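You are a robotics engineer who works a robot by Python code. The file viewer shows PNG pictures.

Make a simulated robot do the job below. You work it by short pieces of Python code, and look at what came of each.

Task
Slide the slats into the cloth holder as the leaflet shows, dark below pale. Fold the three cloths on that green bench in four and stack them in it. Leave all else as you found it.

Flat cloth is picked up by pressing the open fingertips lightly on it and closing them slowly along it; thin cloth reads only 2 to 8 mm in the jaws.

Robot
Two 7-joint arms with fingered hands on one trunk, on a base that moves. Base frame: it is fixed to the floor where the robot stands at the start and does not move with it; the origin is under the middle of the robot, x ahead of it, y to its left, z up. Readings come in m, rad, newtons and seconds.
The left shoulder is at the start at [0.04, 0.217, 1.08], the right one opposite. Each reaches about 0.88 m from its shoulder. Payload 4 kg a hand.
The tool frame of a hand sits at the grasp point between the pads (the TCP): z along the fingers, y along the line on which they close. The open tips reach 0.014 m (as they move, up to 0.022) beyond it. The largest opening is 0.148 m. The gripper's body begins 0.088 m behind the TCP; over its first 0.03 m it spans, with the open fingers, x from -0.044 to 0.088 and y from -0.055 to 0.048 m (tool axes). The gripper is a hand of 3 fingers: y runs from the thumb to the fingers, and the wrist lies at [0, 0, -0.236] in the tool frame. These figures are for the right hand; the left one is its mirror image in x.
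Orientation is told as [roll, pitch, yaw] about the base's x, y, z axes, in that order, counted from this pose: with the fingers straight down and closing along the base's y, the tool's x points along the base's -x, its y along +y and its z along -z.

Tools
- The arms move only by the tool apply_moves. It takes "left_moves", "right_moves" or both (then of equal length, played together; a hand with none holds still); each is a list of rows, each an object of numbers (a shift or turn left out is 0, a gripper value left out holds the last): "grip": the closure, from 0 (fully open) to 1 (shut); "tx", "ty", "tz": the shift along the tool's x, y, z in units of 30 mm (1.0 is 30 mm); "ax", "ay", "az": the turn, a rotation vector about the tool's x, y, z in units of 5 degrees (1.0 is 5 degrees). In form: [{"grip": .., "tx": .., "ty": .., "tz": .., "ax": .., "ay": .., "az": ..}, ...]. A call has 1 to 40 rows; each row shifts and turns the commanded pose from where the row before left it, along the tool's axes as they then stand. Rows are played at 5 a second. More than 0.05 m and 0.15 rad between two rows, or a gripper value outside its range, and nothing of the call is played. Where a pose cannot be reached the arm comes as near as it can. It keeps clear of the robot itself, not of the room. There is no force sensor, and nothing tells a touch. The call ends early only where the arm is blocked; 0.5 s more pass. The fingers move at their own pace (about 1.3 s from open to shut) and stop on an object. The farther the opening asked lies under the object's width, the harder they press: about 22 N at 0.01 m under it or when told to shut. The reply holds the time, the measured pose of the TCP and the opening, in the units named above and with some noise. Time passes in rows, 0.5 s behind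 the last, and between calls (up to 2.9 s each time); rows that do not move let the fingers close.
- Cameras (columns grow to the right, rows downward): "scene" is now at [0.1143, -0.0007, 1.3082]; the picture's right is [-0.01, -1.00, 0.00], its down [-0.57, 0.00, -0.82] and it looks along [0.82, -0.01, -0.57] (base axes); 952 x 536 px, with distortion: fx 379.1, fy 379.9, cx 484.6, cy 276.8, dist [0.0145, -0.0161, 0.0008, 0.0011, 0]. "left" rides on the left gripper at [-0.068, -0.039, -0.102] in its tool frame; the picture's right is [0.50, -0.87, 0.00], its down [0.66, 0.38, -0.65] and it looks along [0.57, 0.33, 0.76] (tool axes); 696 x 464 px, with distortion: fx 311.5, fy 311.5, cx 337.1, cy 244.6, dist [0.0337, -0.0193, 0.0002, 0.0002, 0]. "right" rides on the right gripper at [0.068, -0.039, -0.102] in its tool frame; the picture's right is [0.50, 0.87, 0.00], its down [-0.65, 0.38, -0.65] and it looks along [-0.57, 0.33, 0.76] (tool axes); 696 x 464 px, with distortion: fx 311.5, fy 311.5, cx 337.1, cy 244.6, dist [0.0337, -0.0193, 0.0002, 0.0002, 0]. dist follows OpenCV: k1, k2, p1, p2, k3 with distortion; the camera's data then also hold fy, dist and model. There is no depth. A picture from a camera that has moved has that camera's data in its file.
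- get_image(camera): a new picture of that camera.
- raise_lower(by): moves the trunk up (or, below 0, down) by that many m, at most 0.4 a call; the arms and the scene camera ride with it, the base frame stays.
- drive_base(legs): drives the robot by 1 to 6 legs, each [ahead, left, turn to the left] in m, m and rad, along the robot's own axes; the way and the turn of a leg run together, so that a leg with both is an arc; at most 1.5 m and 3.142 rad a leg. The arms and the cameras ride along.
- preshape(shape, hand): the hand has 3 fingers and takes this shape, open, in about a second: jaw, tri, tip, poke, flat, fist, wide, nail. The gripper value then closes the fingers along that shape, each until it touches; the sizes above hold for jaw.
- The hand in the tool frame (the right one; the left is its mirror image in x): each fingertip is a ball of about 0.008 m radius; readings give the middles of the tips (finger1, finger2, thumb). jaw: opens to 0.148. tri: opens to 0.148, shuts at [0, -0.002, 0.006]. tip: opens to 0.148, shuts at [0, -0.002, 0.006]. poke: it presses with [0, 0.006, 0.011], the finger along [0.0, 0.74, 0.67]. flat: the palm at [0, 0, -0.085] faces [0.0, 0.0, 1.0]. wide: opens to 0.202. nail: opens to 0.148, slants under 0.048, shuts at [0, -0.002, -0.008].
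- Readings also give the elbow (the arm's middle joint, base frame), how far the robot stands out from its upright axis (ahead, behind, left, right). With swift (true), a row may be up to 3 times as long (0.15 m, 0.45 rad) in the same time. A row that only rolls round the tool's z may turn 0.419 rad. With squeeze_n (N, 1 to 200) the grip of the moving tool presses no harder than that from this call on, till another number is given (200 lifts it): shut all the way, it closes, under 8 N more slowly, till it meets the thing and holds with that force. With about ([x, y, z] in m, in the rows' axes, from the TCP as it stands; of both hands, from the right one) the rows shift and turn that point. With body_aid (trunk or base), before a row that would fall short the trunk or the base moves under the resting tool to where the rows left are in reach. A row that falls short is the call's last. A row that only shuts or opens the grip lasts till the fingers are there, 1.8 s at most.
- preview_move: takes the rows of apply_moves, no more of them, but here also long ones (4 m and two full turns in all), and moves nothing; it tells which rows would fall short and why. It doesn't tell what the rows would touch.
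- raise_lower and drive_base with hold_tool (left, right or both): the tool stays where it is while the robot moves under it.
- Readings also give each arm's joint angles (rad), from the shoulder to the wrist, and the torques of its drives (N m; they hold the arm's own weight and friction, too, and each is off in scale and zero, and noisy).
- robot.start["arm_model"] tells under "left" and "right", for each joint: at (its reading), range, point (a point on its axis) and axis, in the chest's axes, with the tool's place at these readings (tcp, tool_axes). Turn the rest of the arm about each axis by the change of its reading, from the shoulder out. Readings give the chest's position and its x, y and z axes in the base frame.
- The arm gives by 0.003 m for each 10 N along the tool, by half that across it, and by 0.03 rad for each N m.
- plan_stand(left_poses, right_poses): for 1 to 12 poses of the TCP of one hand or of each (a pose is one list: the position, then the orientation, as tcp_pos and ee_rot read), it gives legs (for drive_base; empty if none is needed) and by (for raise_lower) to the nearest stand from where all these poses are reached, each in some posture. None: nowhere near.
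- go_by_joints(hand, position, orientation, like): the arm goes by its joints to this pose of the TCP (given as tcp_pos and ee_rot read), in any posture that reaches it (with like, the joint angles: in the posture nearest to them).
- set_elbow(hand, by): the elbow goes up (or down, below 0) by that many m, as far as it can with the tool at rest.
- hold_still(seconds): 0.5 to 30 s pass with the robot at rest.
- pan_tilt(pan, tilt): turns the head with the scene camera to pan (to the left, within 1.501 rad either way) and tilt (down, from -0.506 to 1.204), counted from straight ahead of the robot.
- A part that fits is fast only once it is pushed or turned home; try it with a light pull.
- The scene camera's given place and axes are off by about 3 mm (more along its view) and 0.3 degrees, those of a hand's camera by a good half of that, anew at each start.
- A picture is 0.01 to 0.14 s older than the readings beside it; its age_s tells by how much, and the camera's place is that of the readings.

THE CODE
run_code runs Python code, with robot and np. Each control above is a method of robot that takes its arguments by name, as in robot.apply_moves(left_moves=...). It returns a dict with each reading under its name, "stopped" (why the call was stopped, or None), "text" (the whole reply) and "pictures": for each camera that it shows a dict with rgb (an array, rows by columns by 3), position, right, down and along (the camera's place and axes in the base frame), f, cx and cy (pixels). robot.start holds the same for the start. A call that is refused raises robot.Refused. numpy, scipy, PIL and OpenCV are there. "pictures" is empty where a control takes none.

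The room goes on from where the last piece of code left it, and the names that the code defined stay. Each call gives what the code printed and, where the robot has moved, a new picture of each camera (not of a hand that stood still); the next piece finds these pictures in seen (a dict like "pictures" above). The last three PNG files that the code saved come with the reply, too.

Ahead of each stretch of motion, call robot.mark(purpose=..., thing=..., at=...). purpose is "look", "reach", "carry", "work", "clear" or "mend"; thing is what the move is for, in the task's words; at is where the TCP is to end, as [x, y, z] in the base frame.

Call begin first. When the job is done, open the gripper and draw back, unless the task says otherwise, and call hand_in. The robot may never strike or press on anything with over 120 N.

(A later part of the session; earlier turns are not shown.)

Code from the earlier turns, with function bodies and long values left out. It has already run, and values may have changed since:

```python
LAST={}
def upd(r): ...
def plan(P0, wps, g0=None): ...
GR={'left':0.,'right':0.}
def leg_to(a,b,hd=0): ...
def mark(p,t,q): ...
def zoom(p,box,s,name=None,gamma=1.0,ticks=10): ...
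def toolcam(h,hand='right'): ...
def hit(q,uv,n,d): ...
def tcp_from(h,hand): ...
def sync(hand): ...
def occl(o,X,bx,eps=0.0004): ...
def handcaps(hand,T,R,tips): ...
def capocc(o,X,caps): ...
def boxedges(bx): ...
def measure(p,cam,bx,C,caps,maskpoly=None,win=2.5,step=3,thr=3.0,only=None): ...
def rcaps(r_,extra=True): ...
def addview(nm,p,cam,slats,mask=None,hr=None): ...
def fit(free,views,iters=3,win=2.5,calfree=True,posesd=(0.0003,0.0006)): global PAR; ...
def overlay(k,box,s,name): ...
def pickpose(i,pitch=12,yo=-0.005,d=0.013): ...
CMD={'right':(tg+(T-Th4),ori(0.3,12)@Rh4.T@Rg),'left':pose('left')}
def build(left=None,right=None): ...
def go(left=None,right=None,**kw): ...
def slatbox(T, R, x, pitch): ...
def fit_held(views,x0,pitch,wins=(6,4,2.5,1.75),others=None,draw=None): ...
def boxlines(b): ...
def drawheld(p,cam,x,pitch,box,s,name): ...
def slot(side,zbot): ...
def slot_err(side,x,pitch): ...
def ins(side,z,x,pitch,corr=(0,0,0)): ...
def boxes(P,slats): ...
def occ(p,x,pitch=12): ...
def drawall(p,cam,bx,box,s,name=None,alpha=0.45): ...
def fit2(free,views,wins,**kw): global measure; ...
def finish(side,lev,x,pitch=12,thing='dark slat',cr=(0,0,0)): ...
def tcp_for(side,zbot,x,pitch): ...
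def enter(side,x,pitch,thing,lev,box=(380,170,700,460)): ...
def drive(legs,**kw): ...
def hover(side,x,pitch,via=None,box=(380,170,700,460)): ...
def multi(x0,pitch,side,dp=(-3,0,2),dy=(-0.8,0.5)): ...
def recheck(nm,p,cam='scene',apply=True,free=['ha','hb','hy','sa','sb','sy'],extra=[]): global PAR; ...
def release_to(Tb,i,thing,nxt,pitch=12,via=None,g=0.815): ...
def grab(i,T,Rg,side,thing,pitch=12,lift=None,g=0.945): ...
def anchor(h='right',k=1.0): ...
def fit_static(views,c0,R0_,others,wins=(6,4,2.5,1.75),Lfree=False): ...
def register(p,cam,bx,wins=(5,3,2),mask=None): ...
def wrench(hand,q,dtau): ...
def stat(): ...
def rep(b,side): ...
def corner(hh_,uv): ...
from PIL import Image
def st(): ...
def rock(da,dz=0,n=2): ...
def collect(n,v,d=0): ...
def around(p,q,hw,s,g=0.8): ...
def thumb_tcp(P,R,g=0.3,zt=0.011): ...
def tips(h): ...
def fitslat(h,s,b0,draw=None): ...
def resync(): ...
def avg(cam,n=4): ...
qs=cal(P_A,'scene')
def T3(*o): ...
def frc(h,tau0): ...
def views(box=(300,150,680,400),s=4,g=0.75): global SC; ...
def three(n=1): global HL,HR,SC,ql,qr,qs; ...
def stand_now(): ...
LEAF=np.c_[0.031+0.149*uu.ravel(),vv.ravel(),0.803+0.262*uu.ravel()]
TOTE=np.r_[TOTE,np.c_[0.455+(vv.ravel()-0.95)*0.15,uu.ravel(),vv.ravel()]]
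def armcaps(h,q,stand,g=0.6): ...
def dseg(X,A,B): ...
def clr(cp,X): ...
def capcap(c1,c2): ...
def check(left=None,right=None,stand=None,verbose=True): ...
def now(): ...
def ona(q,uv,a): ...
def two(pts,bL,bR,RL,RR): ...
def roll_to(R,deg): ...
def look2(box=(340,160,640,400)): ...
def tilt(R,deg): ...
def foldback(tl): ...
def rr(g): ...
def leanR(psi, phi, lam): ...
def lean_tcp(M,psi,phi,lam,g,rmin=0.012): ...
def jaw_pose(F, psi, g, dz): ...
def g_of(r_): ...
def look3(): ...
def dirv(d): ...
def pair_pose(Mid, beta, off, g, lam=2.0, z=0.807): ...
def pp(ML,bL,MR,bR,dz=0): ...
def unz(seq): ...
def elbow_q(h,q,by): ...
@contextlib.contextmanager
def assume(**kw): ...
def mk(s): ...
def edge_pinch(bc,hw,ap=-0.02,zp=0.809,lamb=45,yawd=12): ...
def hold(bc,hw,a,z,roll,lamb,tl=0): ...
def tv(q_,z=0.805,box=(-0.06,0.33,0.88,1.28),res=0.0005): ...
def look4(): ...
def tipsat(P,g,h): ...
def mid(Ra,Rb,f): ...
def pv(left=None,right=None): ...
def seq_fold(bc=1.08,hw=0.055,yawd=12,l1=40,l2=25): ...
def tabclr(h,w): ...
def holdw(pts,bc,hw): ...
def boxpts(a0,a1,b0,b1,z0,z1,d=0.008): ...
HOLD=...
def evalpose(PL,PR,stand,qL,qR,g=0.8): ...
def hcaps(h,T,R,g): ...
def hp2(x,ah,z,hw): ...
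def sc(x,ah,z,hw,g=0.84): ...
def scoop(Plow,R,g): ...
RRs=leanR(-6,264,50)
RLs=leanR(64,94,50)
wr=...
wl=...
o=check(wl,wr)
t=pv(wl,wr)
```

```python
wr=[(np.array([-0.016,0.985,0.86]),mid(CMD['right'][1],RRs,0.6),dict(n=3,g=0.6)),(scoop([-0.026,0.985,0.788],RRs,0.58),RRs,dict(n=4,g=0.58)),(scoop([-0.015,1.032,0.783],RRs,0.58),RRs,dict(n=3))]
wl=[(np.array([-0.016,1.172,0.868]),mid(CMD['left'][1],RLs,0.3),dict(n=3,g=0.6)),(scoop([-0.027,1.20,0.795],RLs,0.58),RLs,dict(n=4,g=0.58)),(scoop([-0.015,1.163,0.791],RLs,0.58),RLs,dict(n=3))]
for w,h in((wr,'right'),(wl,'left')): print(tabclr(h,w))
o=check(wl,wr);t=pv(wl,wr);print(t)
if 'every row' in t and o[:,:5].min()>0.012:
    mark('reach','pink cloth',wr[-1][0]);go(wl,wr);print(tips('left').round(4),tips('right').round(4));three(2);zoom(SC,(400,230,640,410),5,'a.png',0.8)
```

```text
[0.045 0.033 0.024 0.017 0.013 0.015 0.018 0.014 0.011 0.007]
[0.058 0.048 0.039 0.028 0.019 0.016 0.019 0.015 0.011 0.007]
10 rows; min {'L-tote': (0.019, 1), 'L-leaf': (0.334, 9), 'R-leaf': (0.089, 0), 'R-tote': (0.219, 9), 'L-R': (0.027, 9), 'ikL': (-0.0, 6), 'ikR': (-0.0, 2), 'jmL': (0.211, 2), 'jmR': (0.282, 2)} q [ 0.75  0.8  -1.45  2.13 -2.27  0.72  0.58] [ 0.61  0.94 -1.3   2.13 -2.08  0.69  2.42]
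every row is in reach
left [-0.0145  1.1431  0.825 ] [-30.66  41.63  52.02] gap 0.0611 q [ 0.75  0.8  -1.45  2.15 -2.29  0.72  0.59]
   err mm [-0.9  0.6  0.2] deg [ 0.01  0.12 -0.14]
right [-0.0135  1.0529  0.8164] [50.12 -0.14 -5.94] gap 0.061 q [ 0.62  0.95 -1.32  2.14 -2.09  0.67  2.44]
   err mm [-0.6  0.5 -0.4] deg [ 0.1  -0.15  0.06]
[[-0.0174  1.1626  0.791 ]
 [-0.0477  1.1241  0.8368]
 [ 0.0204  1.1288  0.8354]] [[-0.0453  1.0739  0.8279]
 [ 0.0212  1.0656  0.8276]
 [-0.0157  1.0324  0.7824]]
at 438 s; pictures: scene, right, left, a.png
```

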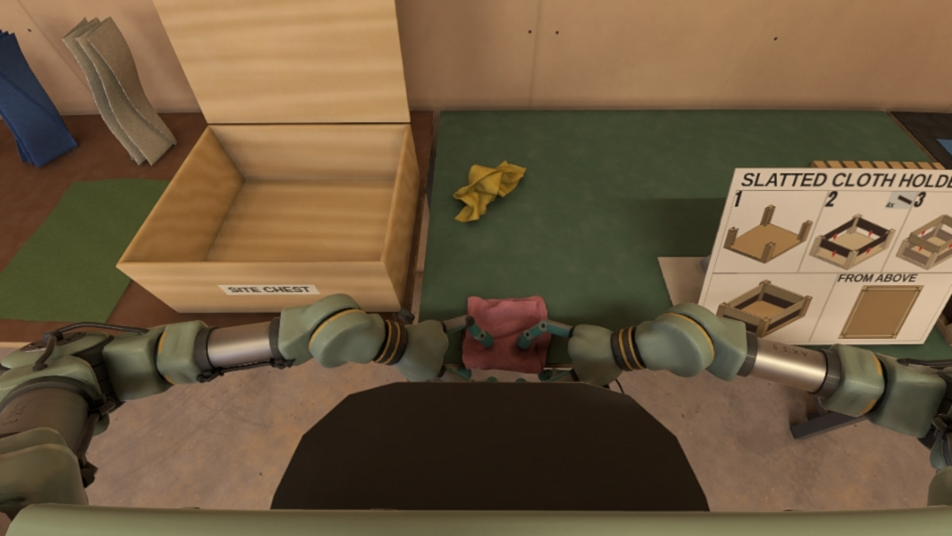

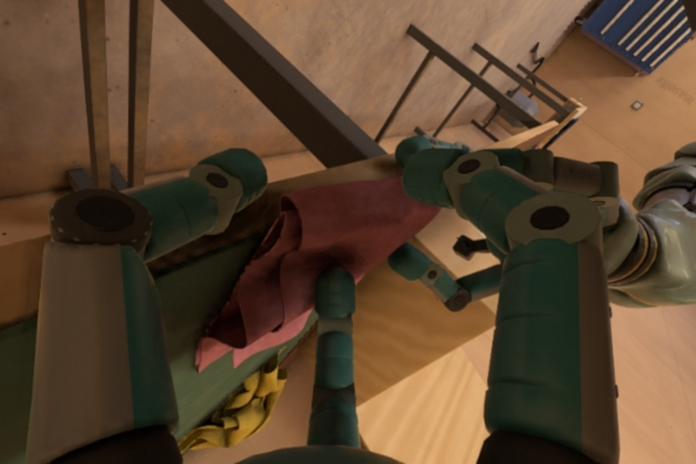

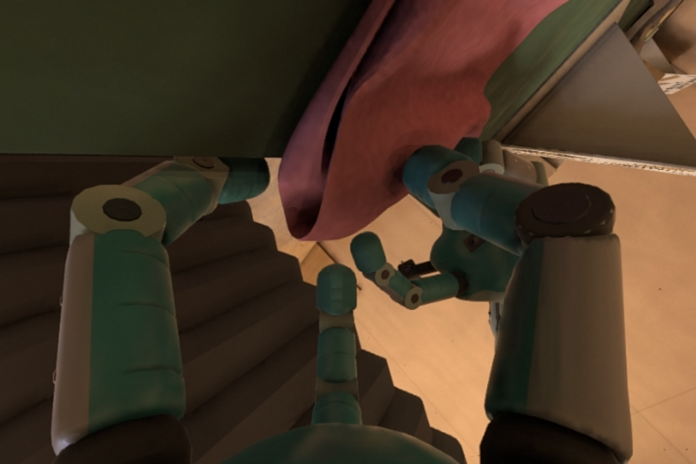

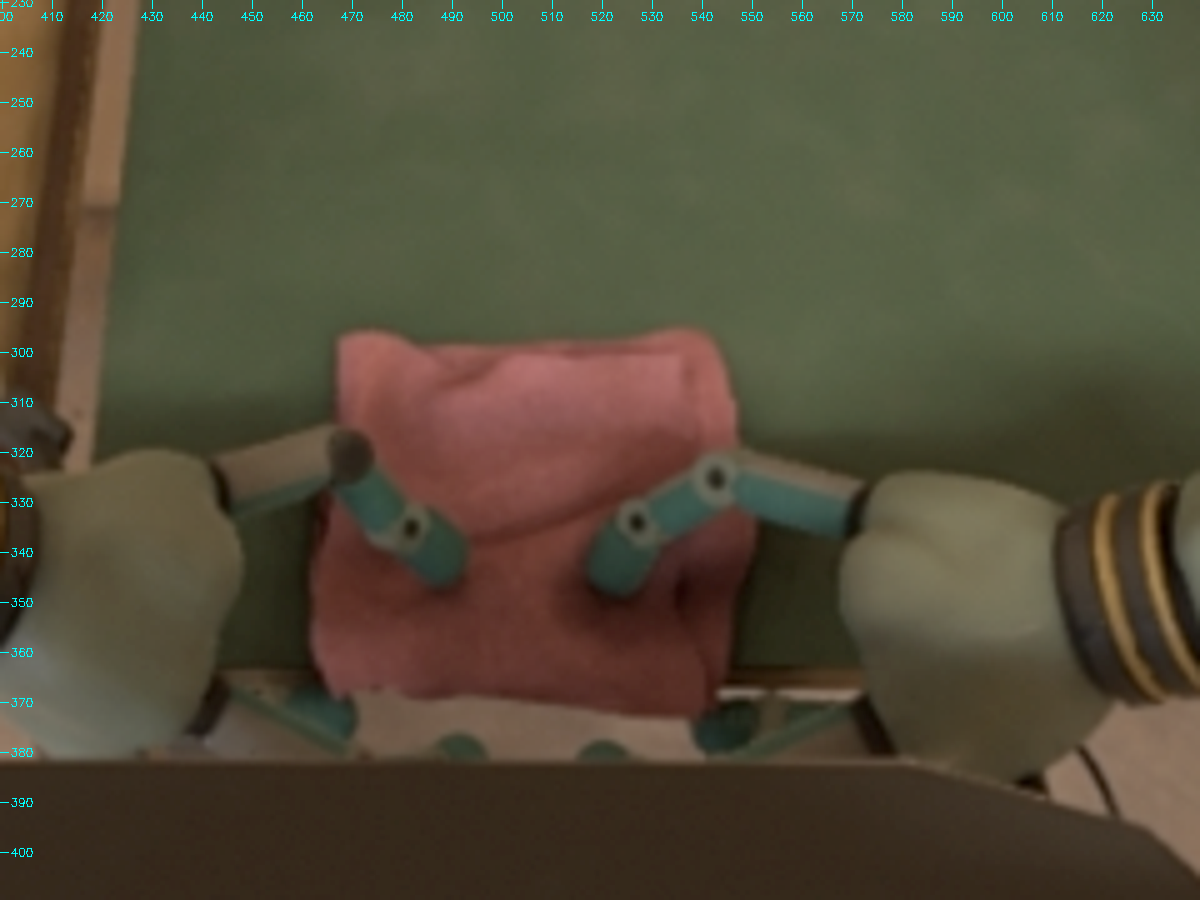

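```python
wr=[(scoop([-0.0125,1.044,0.798],RRs,0.72),RRs,dict(n=3,g=0.72)),(scoop([-0.011,1.048,0.808],RRs,0.8),RRs,dict(n=2,g=0.8)),(scoop([-0.002,1.050,0.812],RRs,0.88),RRs,dict(n=2,g=0.88)),(scoop([-0.001,1.050,0.814],RRs,1),RRs,dict(n=2,g=1)),(None,None,dict(n=2))]
wl=[(scoop([-0.0125,1.151,0.801],RLs,0.70),RLs,dict(n=3,g=0.70)),(scoop([-0.0105,1.148,0.809],RLs,0.77),RLs,dict(n=2,g=0.77)),(scoop([0.001,1.146,0.813],RLs,0.85),RLs,dict(n=2,g=0.85)),(scoop([0.002,1.146,0.816],RLs,1),RLs,dict(n=2,g=1)),(None,None,dict(n=2))]
for w,h in((wr,'right'),(wl,'left')): print(tabclr(h,w))
o=check(wl,wr)
if o[:,:5].min()>0.008:
    mark('reach','pink cloth',wr[-2][0]);go(wl,wr);print(tips('left').round(4),tips('right').round(4));three(2);zoom(SC,(400,230,640,410),5,'a.png',0.8)
```

```text
[0.006 0.005 0.005 0.004 0.005 0.003 0.003 0.004 0.005 0.005 0.005]
[0.006 0.005 0.005 0.004 0.005 0.003 0.004 0.005 0.007 0.007 0.007]
11 rows; min {'L-tote': (0.016, 8), 'L-leaf': (0.33, 2), 'R-leaf': (0.092, 8), 'R-tote': (0.219, 2), 'L-R': (0.022, 2), 'ikL': (-0.0, 6), 'ikR': (-0.0, 6), 'jmL': (0.379, 4), 'jmR': (0.367, 4)} q [ 0.79  0.8  -1.46  2.09 -2.18  0.7   0.52] [ 0.66  0.94 -1.32  2.1  -2.02  0.7   2.4 ]
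left [0.0015 1.1443 0.8261] [-30.7   41.53  51.99] gap 0.0116 q [ 0.78  0.8  -1.45  2.1  -2.21  0.71  0.53]
   err mm [-0.6 -1.2  0.1] deg [ 0.06  0.03 -0.14]
right [-0.0021  1.0539  0.825 ] [50.23  0.01 -5.81] gap 0.0 q [ 0.65  0.95 -1.31  2.12 -2.05  0.7   2.41]
   err mm [-1.2  3.3  1. ] deg [ 0.23 -0.02  0.19]
[[ 0.0015  1.1461  0.8205]
 [-0.0042  1.1416  0.826 ]
 [ 0.0117  1.1376  0.8265]] [[-0.009   1.0636  0.8236]
 [ 0.0093  1.0638  0.8255]
 [-0.0019  1.0558  0.8144]]
at 441 s; pictures: scene, right, left, a.png
```

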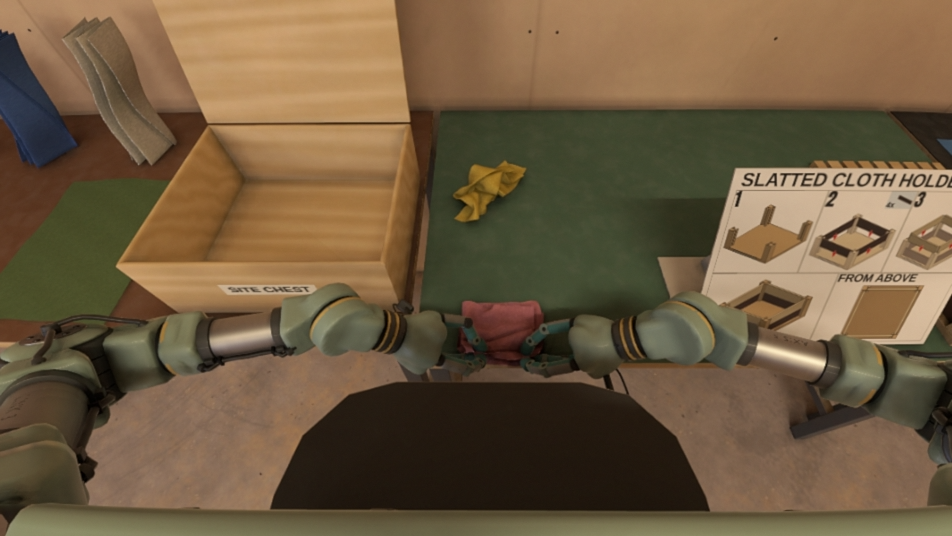

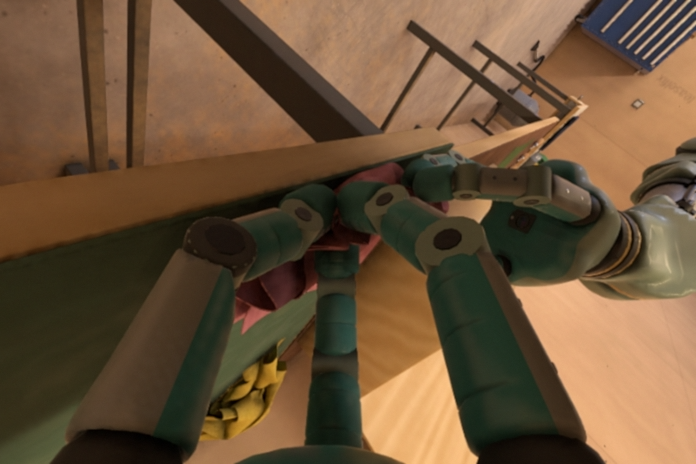

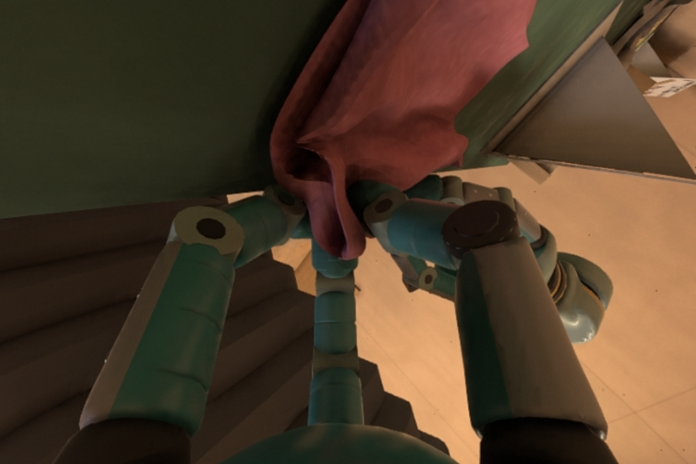

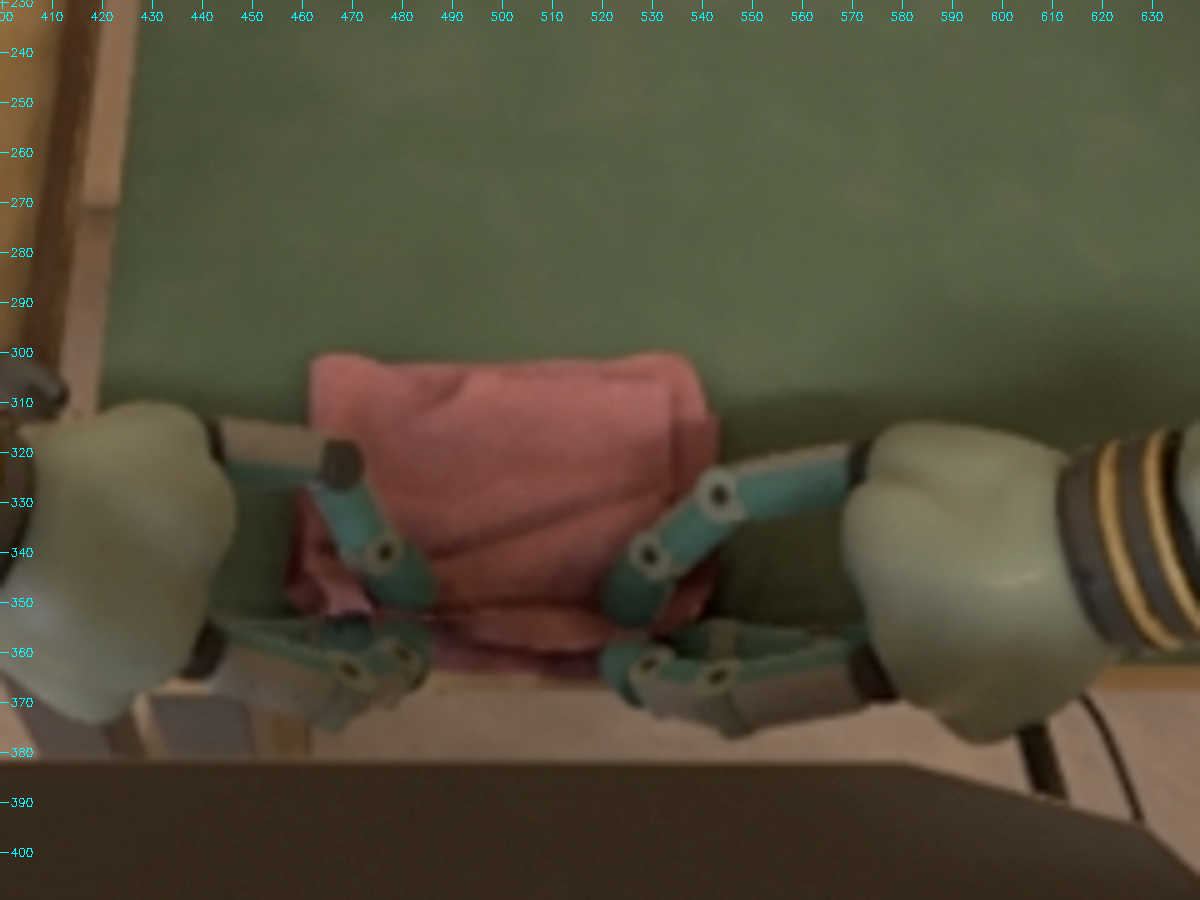

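```python
wl=[(np.array([0.005,1.143,0.86]),leanR(60,92,42),dict(n=3)),(np.array([0.03,1.141,0.965]),leanR(45,90,18),dict(n=7))]
wr=[(np.array([0.003,1.053,0.86]),leanR(-8,268,42),dict(n=3)),(np.array([0.03,1.057,0.965]),leanR(-15,270,18),dict(n=7))]
o=check(wl,wr);t=pv(wl,wr);print(t)
if 'every row' in t and o[:,:5].min()>0.008:
    mark('carry','pink cloth',wr[-1][0]);go(wl,wr);three(2);zoom(SC,(400,230,640,410),5,'a.png',0.8)
```

```text
10 rows; min {'L-tote': (0.016, 0), 'L-leaf': (0.331, 9), 'R-leaf': (0.1, 0), 'R-tote': (0.22, 9), 'L-R': (0.035, 9), 'ikL': (-0.0, 3), 'ikR': (-0.0, 0), 'jmL': (0.294, 5), 'jmR': (0.129, 9)} q [ 1.46  0.5  -1.57  2.18 -2.15  1.51  0.46] [ 1.31  0.66 -1.38  2.24 -2.21  1.69  2.87]
every row is in reach
left [0.0287 1.1405 0.9649] [-12.99  12.65  43.6 ] gap 0.0115 q [ 1.47  0.5  -1.57  2.21 -2.16  1.51  0.49]
   err mm [-1.3 -0.5 -0.1] deg [-0.06 -0.02  0.05]
right [0.029  1.0589 0.9657] [ 17.68   4.62 -14.22] gap 0.0 q [ 1.31  0.66 -1.37  2.27 -2.22  1.7   2.89]
   err mm [-1.   1.9  0.7] deg [ 0.25 -0.03  0.06]
at 445 s; pictures: scene, right, left, a.png
```

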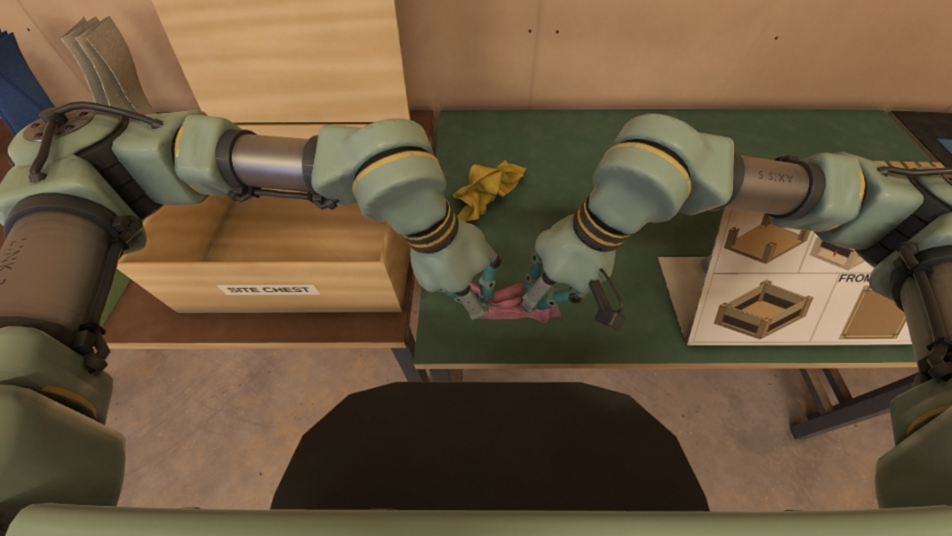

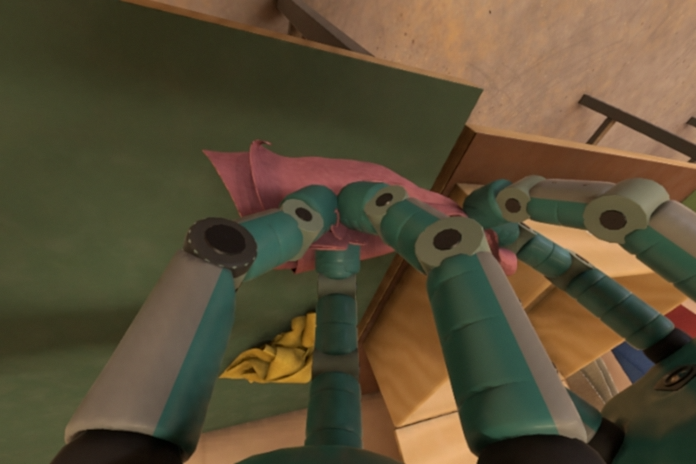

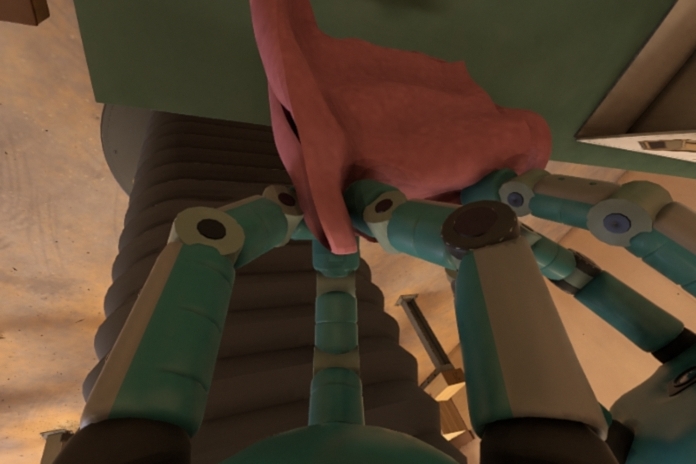

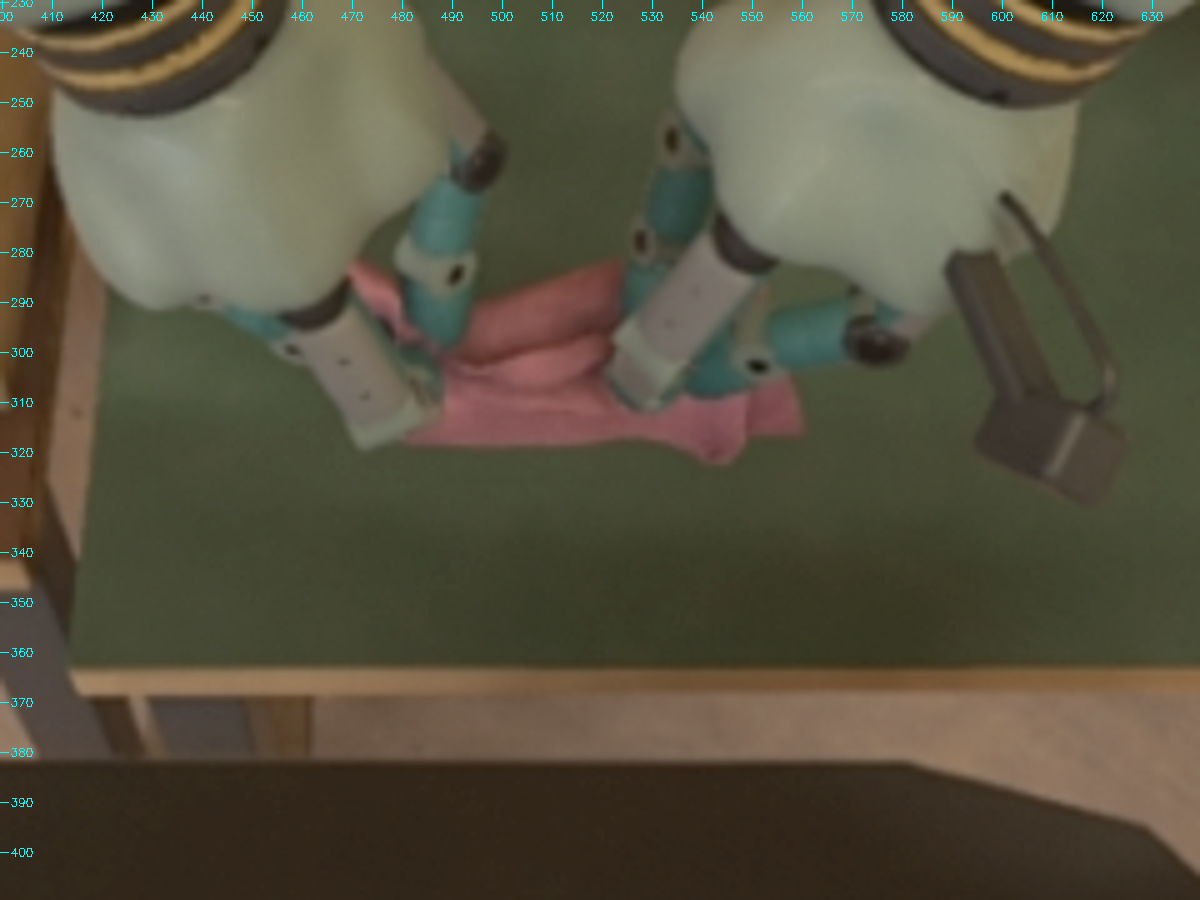

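```python
def drivecheck(st1,st2,n=12):
    o=[]
    for f_ in np.linspace(0,1,n):
        s_=tuple(np.array(st1)*(1-f_)+np.array(st2)*f_);cs=[armcaps(h,LAST[h+'_joint angles'],s_,GR[h]) for h in('left','right')]
        o.append([min(clr(c,X) for c in cs) for X in(LEAF,TOTE,HOLD)])
    return np.min(o,0).round(3)
s0=stand_now();print(s0)
s1=(s0[0],s0[1],s0[2]+0.08,0);s2=(s0[0],0.171,s0[2]+0.08,0)
print(drivecheck(s1,s2,30))
def lay_path(bc=0.1713,hw=0.040,dz=0,aend=0.125,pl=75,pr=15):
    pts=[(0.335,1.06,14,dict(v=0.04)),(0.335,0.985,14,dict(n=3)),(0.27,0.965,13,dict(n=3)),(0.21,0.925+dz*0.5,12,dict(n=3)),(0.17,0.888+dz,11,dict(n=3)),(aend,0.85+dz,11,dict(n=4))]
    return [(np.array([a,bc+hw,z]),leanR(pl,90,l),dict(o)) for a,z,l,o in pts],[(np.array([a,bc-hw,z]),leanR(pr,270,l),dict(o)) for a,z,l,o in pts]
def holdcheck(wl,wr):
    A=[]
    for h,w in(('left',wl),('right',wr)):
        Ps,gs,_=plan(CMD[h],w,GR[h]);g=GR[h];o=[]
        for P,g_ in zip(Ps,gs):
            g=g if g_ is None else g_;o.append(clr(hcaps(h,*P,g),HOLD))
        A.append(np.round(o,3))
    return A
C0=dict(CMD)
for h in CMD: CMD[h]=(C0[h][0]+[0,s2[1]-s0[1],0.08],C0[h][1])
wl,wr=lay_path();o=check(wl,wr,stand=s2);print(o[:,1].round(3));print(holdcheck(wl,wr))
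CMD.update(C0)
```

```text
(np.float64(-0.3352513254085356), np.float64(1.127345270977213), np.float64(1.2217), np.float64(0.04270699068173337))
[0.085 0.145 0.12 ]
24 rows; min {'L-tote': (0.747, 0), 'L-leaf': (0.033, 21), 'R-leaf': (0.186, 23), 'R-tote': (1.111, 20), 'L-R': (0.014, 23), 'ikL': (-0.006, 10), 'ikR': (-0.007, 10), 'jmL': (0.155, 7), 'jmR': (0.155, 7)} q [ 1.26  0.38 -1.84  1.59 -2.16  1.2   0.69] [ 1.22  0.39 -1.78  1.59 -2.2   1.26  2.23]
[0.11  0.102 0.087 0.079 0.084 0.1   0.123 0.151 0.149 0.132 0.116 0.113 0.103 0.088 0.075 0.063 0.055 0.05  0.044 0.038 0.035 0.033 0.034 0.036]
[array([0.124, 0.136, 0.152, 0.152, 0.144, 0.135, 0.134, 0.141, 0.117, 0.093, 0.071, 0.057, 0.048, 0.044, 0.038, 0.043, 0.041, 0.03 , 0.02 , 0.013, 0.009,
       0.009, 0.008, 0.008]), array([0.124, 0.133, 0.136, 0.139, 0.142, 0.135, 0.134, 0.142, 0.118, 0.094, 0.07 , 0.058, 0.048, 0.043, 0.04 , 0.046, 0.04 , 0.03 , 0.02 , 0.012, 0.008,
       0.008, 0.008, 0.008])]
at 445 s; pictures: none, as the robot has not moved
```

```python
mark('carry','pink cloth',[0.035,0.10,1.025])
r=upd(robot.raise_lower(by=0.06));resync()
drive([leg_to(-0.338,0.171,0)]);print(stand_now());now()
three(2);Image.fromarray(tv(qs,z=0.904,box=(-0.03,0.5,-0.05,0.62),res=0.0007)).save('a.png')
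```

```text
base [-0.3306  0.1437  0.0157] 0.9
(np.float64(-0.32488673186776507), np.float64(0.14314812853026654), np.float64(1.2835), np.float64(0.9021436833779626))
clear L-tote 0.759 R-leaf 0.269 L-R 0.034 elbows [0.04 0.51 1.25] [ 0.01 -0.27  1.22]
at 452 s; pictures: scene, right, left, a.png
```

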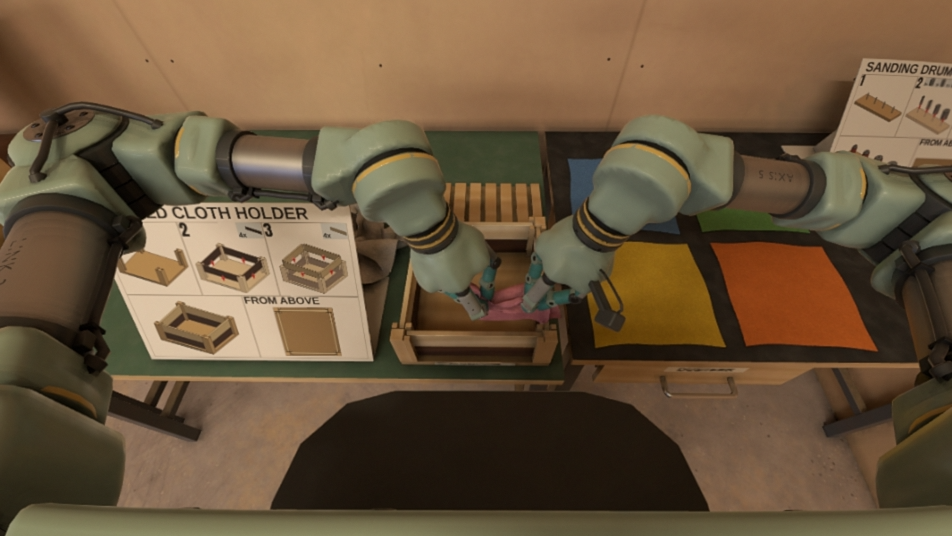

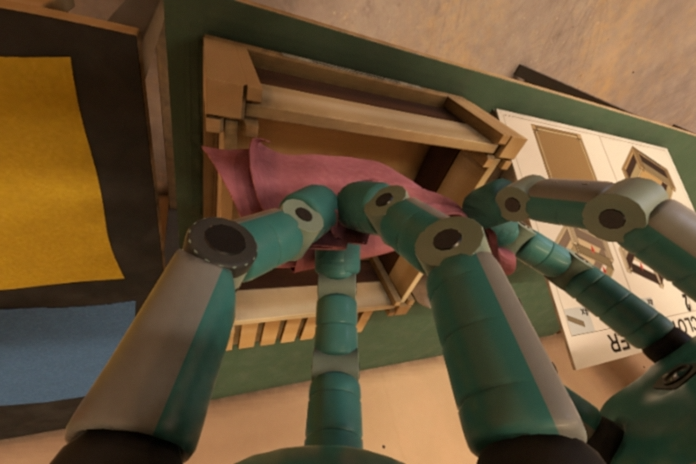

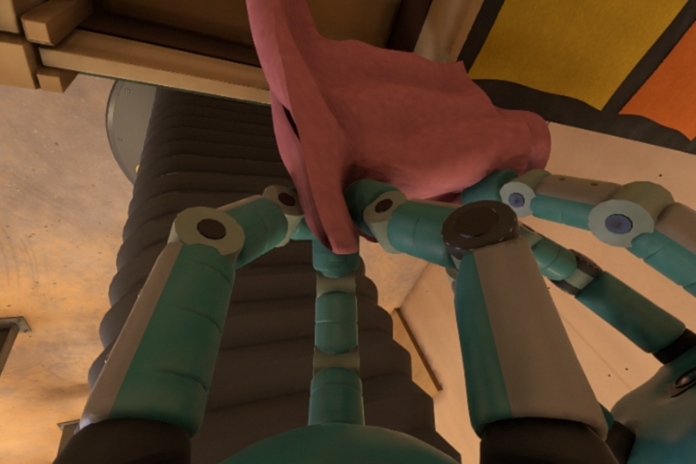

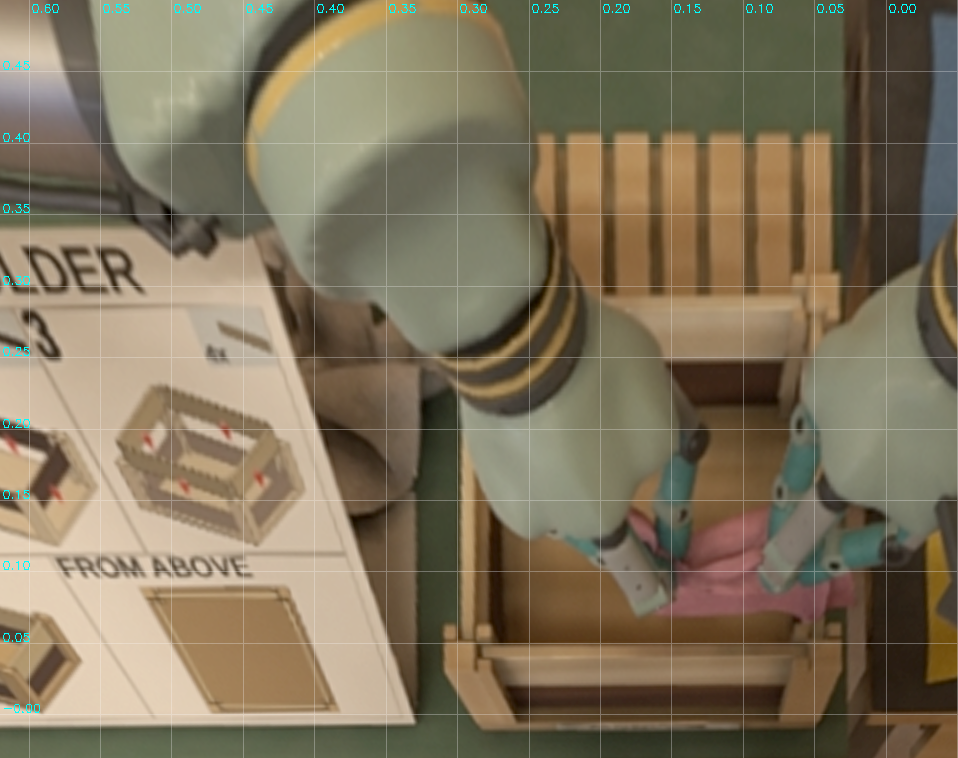

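```python
def two2(pts,bc,hw,pl=75,pr=15):
    return [(np.array([a,bc+hw,z]),leanR(pl,90,l),dict(o)) for a,z,l,o in pts],[(np.array([a,bc-hw,z]),leanR(pr,270,l),dict(o)) for a,z,l,o in pts]
wl,wr=two2([(0.12,1.065,16,dict(n=4)),(0.29,1.065,14,dict(n=5)),(0.328,1.05,14,dict(n=3)),(0.328,0.99,14,dict(n=3)),(0.27,0.968,13,dict(n=4)),(0.215,0.93,12,dict(n=4))],0.1713,0.041)
o=check(wl,wr);t=pv(wl,wr);print(t);print([x.min() for x in holdcheck(wl,wr)])
if 'every row' in t and o[:,:5].min()>0.008:
    mark('carry','pink cloth',wr[-1][0]);go(wl,wr);three(2);zoom(SC,(370,160,610,380),4.5,'a.png',0.8)
```

```text
23 rows; min {'L-tote': (0.745, 3), 'L-leaf': (0.056, 22), 'R-leaf': (0.188, 4), 'R-tote': (1.113, 22), 'L-R': (0.02, 22), 'ikL': (-0.0, 8), 'ikR': (-0.0, 15), 'jmL': (0.383, 0), 'jmR': (0.268, 0)} q [ 1.36  0.39 -1.64  1.41 -2.03  1.45  0.31] [ 1.35  0.31 -1.61  1.37 -2.08  1.48  1.95]
every row is in reach
[np.float64(0.041), np.float64(0.042)]
left [0.2149 0.2128 0.9295] [-3.42 11.85 74.66] gap 0.0115 q [ 1.37  0.41 -1.64  1.45 -2.04  1.44  0.34]
   err mm [-0.1  0.5 -0.5] deg [-0.32 -0.19  0.03]
right [0.2153 0.1307 0.9306] [11.47 -3.14 14.73] gap 0.0 q [ 1.35  0.31 -1.6   1.4  -2.1   1.48  1.97]
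   err mm [0.3 0.4 0.6] deg [-0.12 -0.08  0.04]
at 458 s; pictures: scene, right, left, a.png
```

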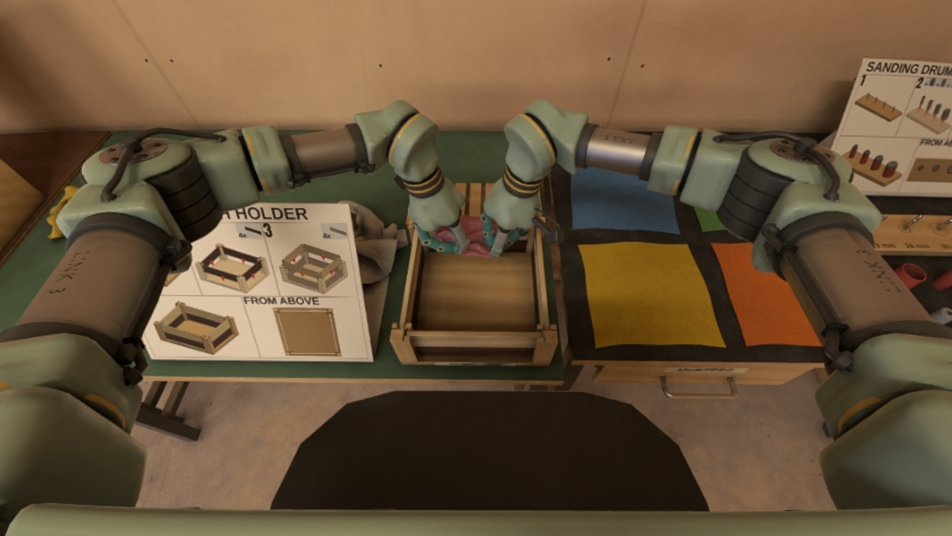

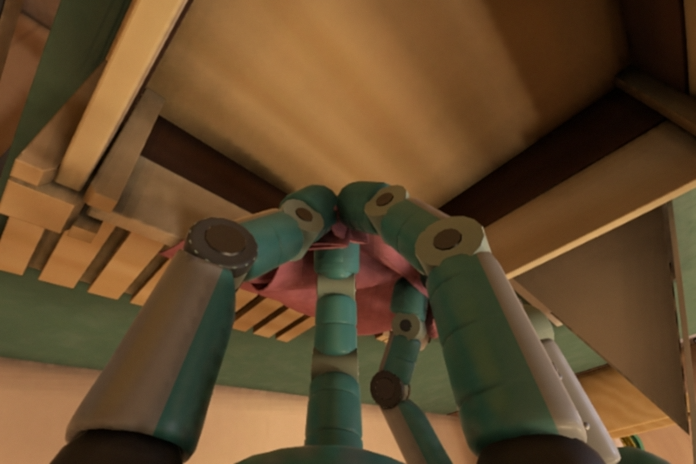

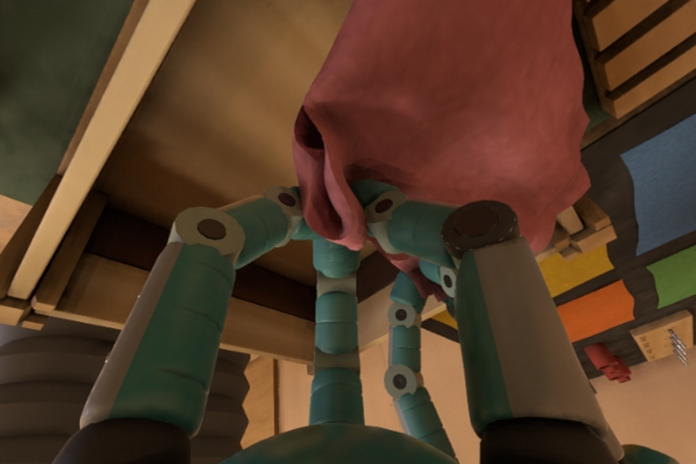

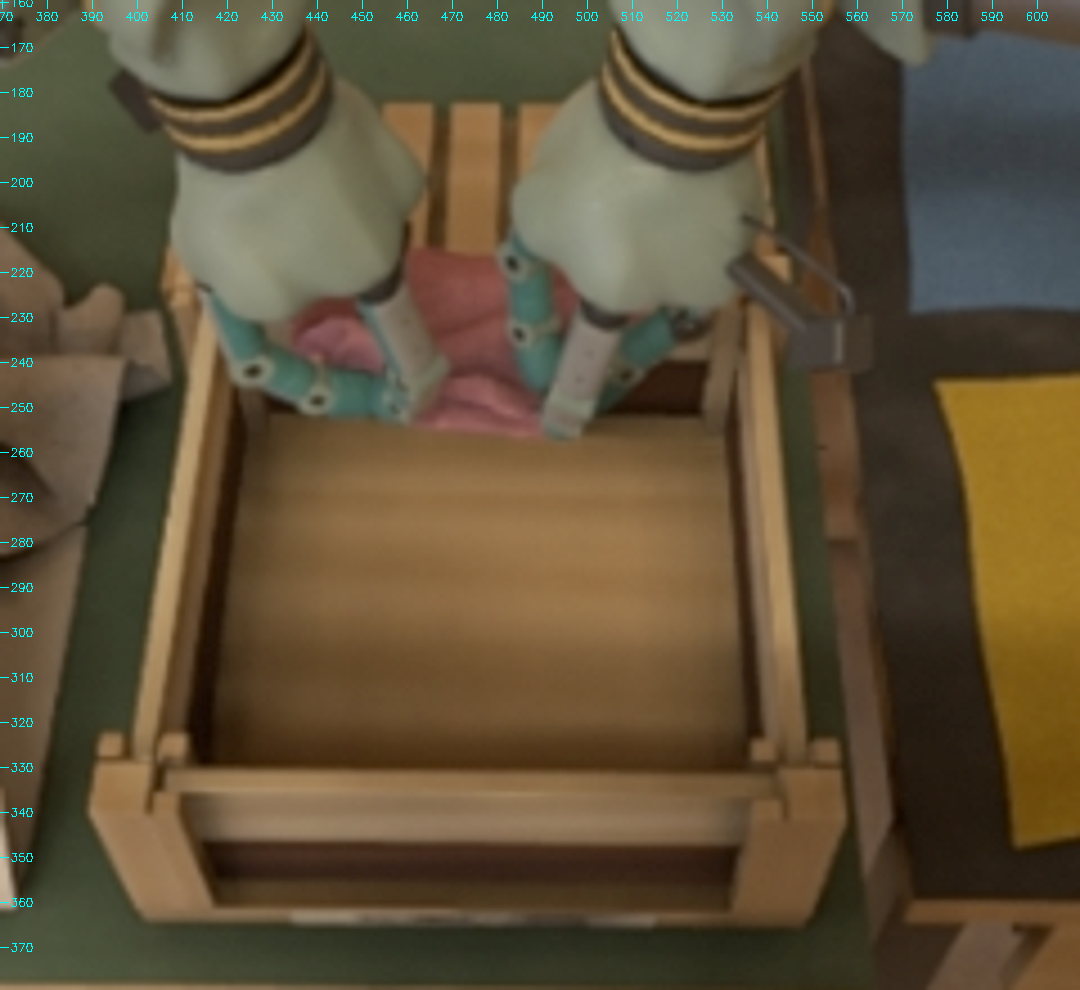

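```python
wl,wr=two2([(0.172,0.89,11,dict(n=4)),(0.150,0.875,11,dict(n=3)),(0.122,0.848,11,dict(n=4))],0.1713,0.040,78,18)
o=check(wl,wr);t=pv(wl,wr);print(t);print(holdcheck(wl,wr))
if 'every row' in t and o[:,:5].min()>0.008:
    mark('carry','pink cloth',wr[-1][0]);go(wl,wr);three(2);zoom(SC,(370,160,610,380),4.5,'a.png',0.8)
```

```text
11 rows; min {'L-tote': (0.741, 10), 'L-leaf': (0.032, 7), 'R-leaf': (0.185, 10), 'R-tote': (1.109, 9), 'L-R': (0.014, 10), 'ikL': (-0.0, 7), 'ikR': (-0.0, 7), 'jmL': (0.593, 10), 'jmR': (0.547, 10)} q [ 1.19  0.47 -1.71  1.7  -2.27  1.34  0.67] [ 1.18  0.36 -1.68  1.65 -2.32  1.39  2.22]
every row is in reach
[array([0.036, 0.028, 0.021, 0.014, 0.012, 0.01 , 0.009, 0.009, 0.009, 0.009, 0.009]), array([0.036, 0.028, 0.02 , 0.014, 0.011, 0.01 , 0.009, 0.009, 0.009, 0.009, 0.008])]
left [0.12   0.2118 0.8467] [-2.5  10.59 77.7 ] gap 0.0115 q [ 1.2   0.48 -1.71  1.73 -2.29  1.35  0.7 ]
   err mm [-2.   0.5 -1.3] deg [ 0.13 -0.21 -0.05]
right [0.1235 0.1316 0.8476] [10.27 -3.32 17.55] gap 0.0 q [ 1.18  0.37 -1.68  1.67 -2.33  1.4   2.22]
   err mm [ 1.5  0.3 -0.4] deg [-0.21 -0.01 -0.16]
at 463 s; pictures: scene, right, left, a.png
```

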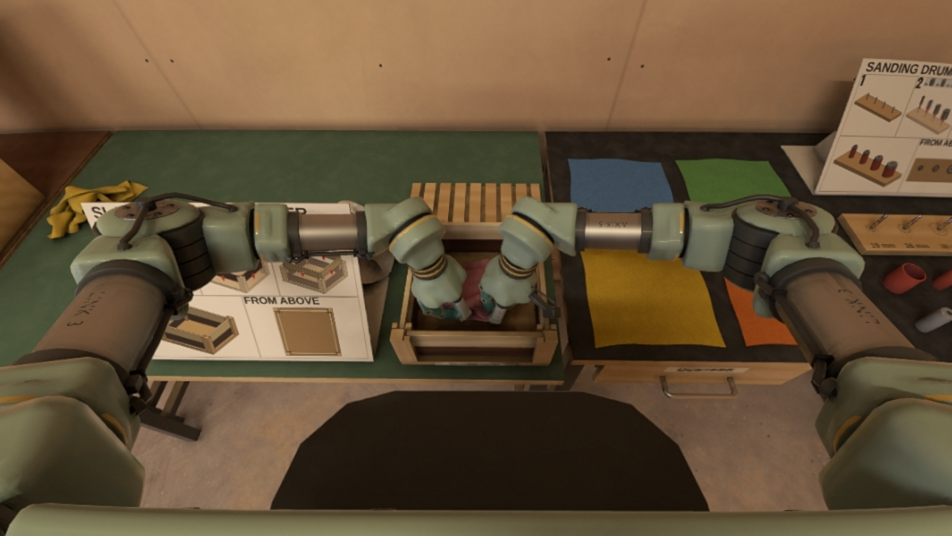

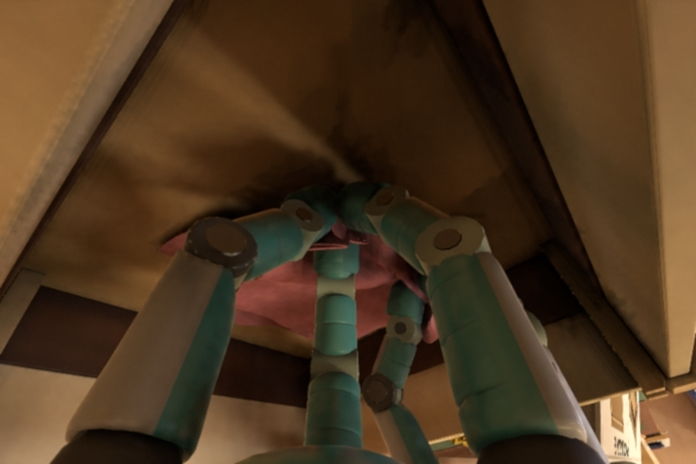

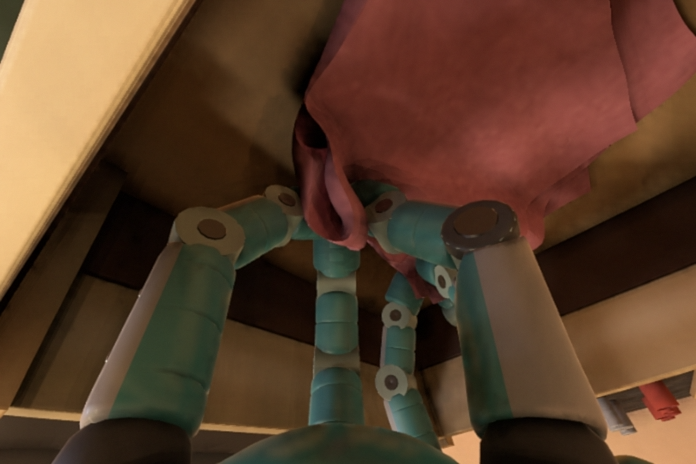

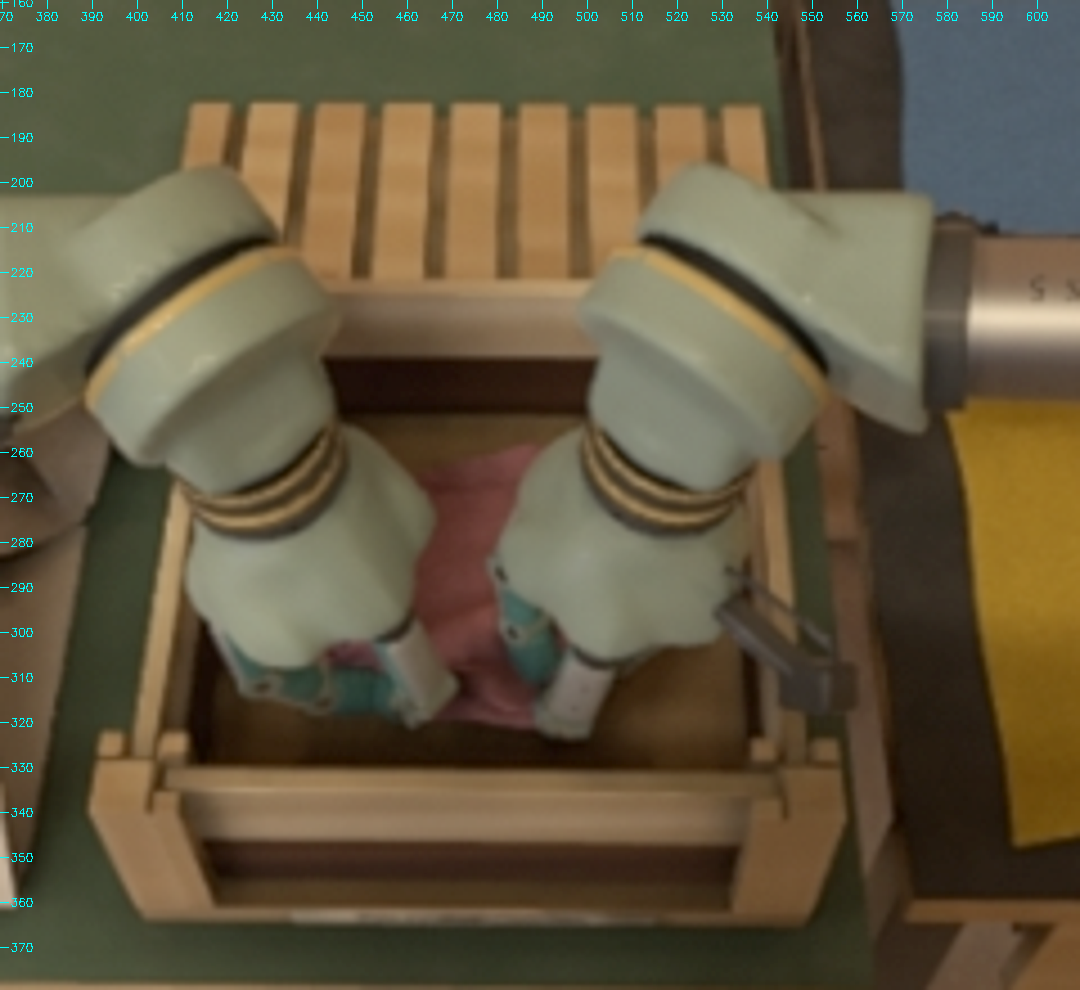

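```python
wl,wr=two2([(0.119,0.848,11,dict(n=3,g=0.82)),(0.119,0.848,11,dict(n=1)),(0.121,0.885,11,dict(n=3)),(0.125,0.94,11,dict(n=2))],0.1713,0.040,78,18)
print(holdcheck(wl,wr))
wl.append((np.array([0.16,0.26,1.04]),leanR(60,90,8),dict(n=3,g=0.7)));wr.append((np.array([0.12,0.05,1.04]),leanR(35,270,8),dict(n=3,g=0.7)))
o=check(wl,wr);t=pv(wl,wr);print(t)
if 'every row' in t and o[:,:5].min()>0.006:
    mark('clear','pink cloth',wr[-1][0]);go(wl,wr);three(2);zoom(SC,(330,160,610,380),4,'a.png',0.8)
```

```text
[array([0.008, 0.007, 0.006, 0.006, 0.006, 0.006, 0.01 , 0.03 , 0.051]), array([0.007, 0.005, 0.003, 0.003, 0.004, 0.006, 0.009, 0.03 , 0.05 ])]
12 rows; min {'L-tote': (0.74, 4), 'L-leaf': (0.023, 11), 'R-leaf': (0.175, 8), 'R-tote': (1.108, 5), 'L-R': (0.014, 4), 'ikL': (-0.0, 0), 'ikR': (-0.0, 0), 'jmL': (0.585, 2), 'jmR': (0.536, 2)} q [ 1.61  0.57 -1.68  1.78 -1.98  1.61  0.17] [ 1.58  0.6  -1.63  1.96 -2.05  1.65  1.83]
every row is in reach
left [0.158  0.2588 1.0417] [-4.16  6.72 59.61] gap 0.0461 q [ 1.62  0.58 -1.67  1.81 -1.99  1.63  0.18]
   err mm [-2.  -1.2  1.7] deg [ 0.1  -0.22 -0.13]
right [0.1218 0.0509 1.0419] [ 6.5  -4.46 34.67] gap 0.0427 q [ 1.58  0.6  -1.61  1.96 -2.06  1.68  1.83]
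   err mm [1.8 0.9 1.9] deg [-0.12  0.06 -0.07]
at 466 s; pictures: scene, right, left, a.png
```

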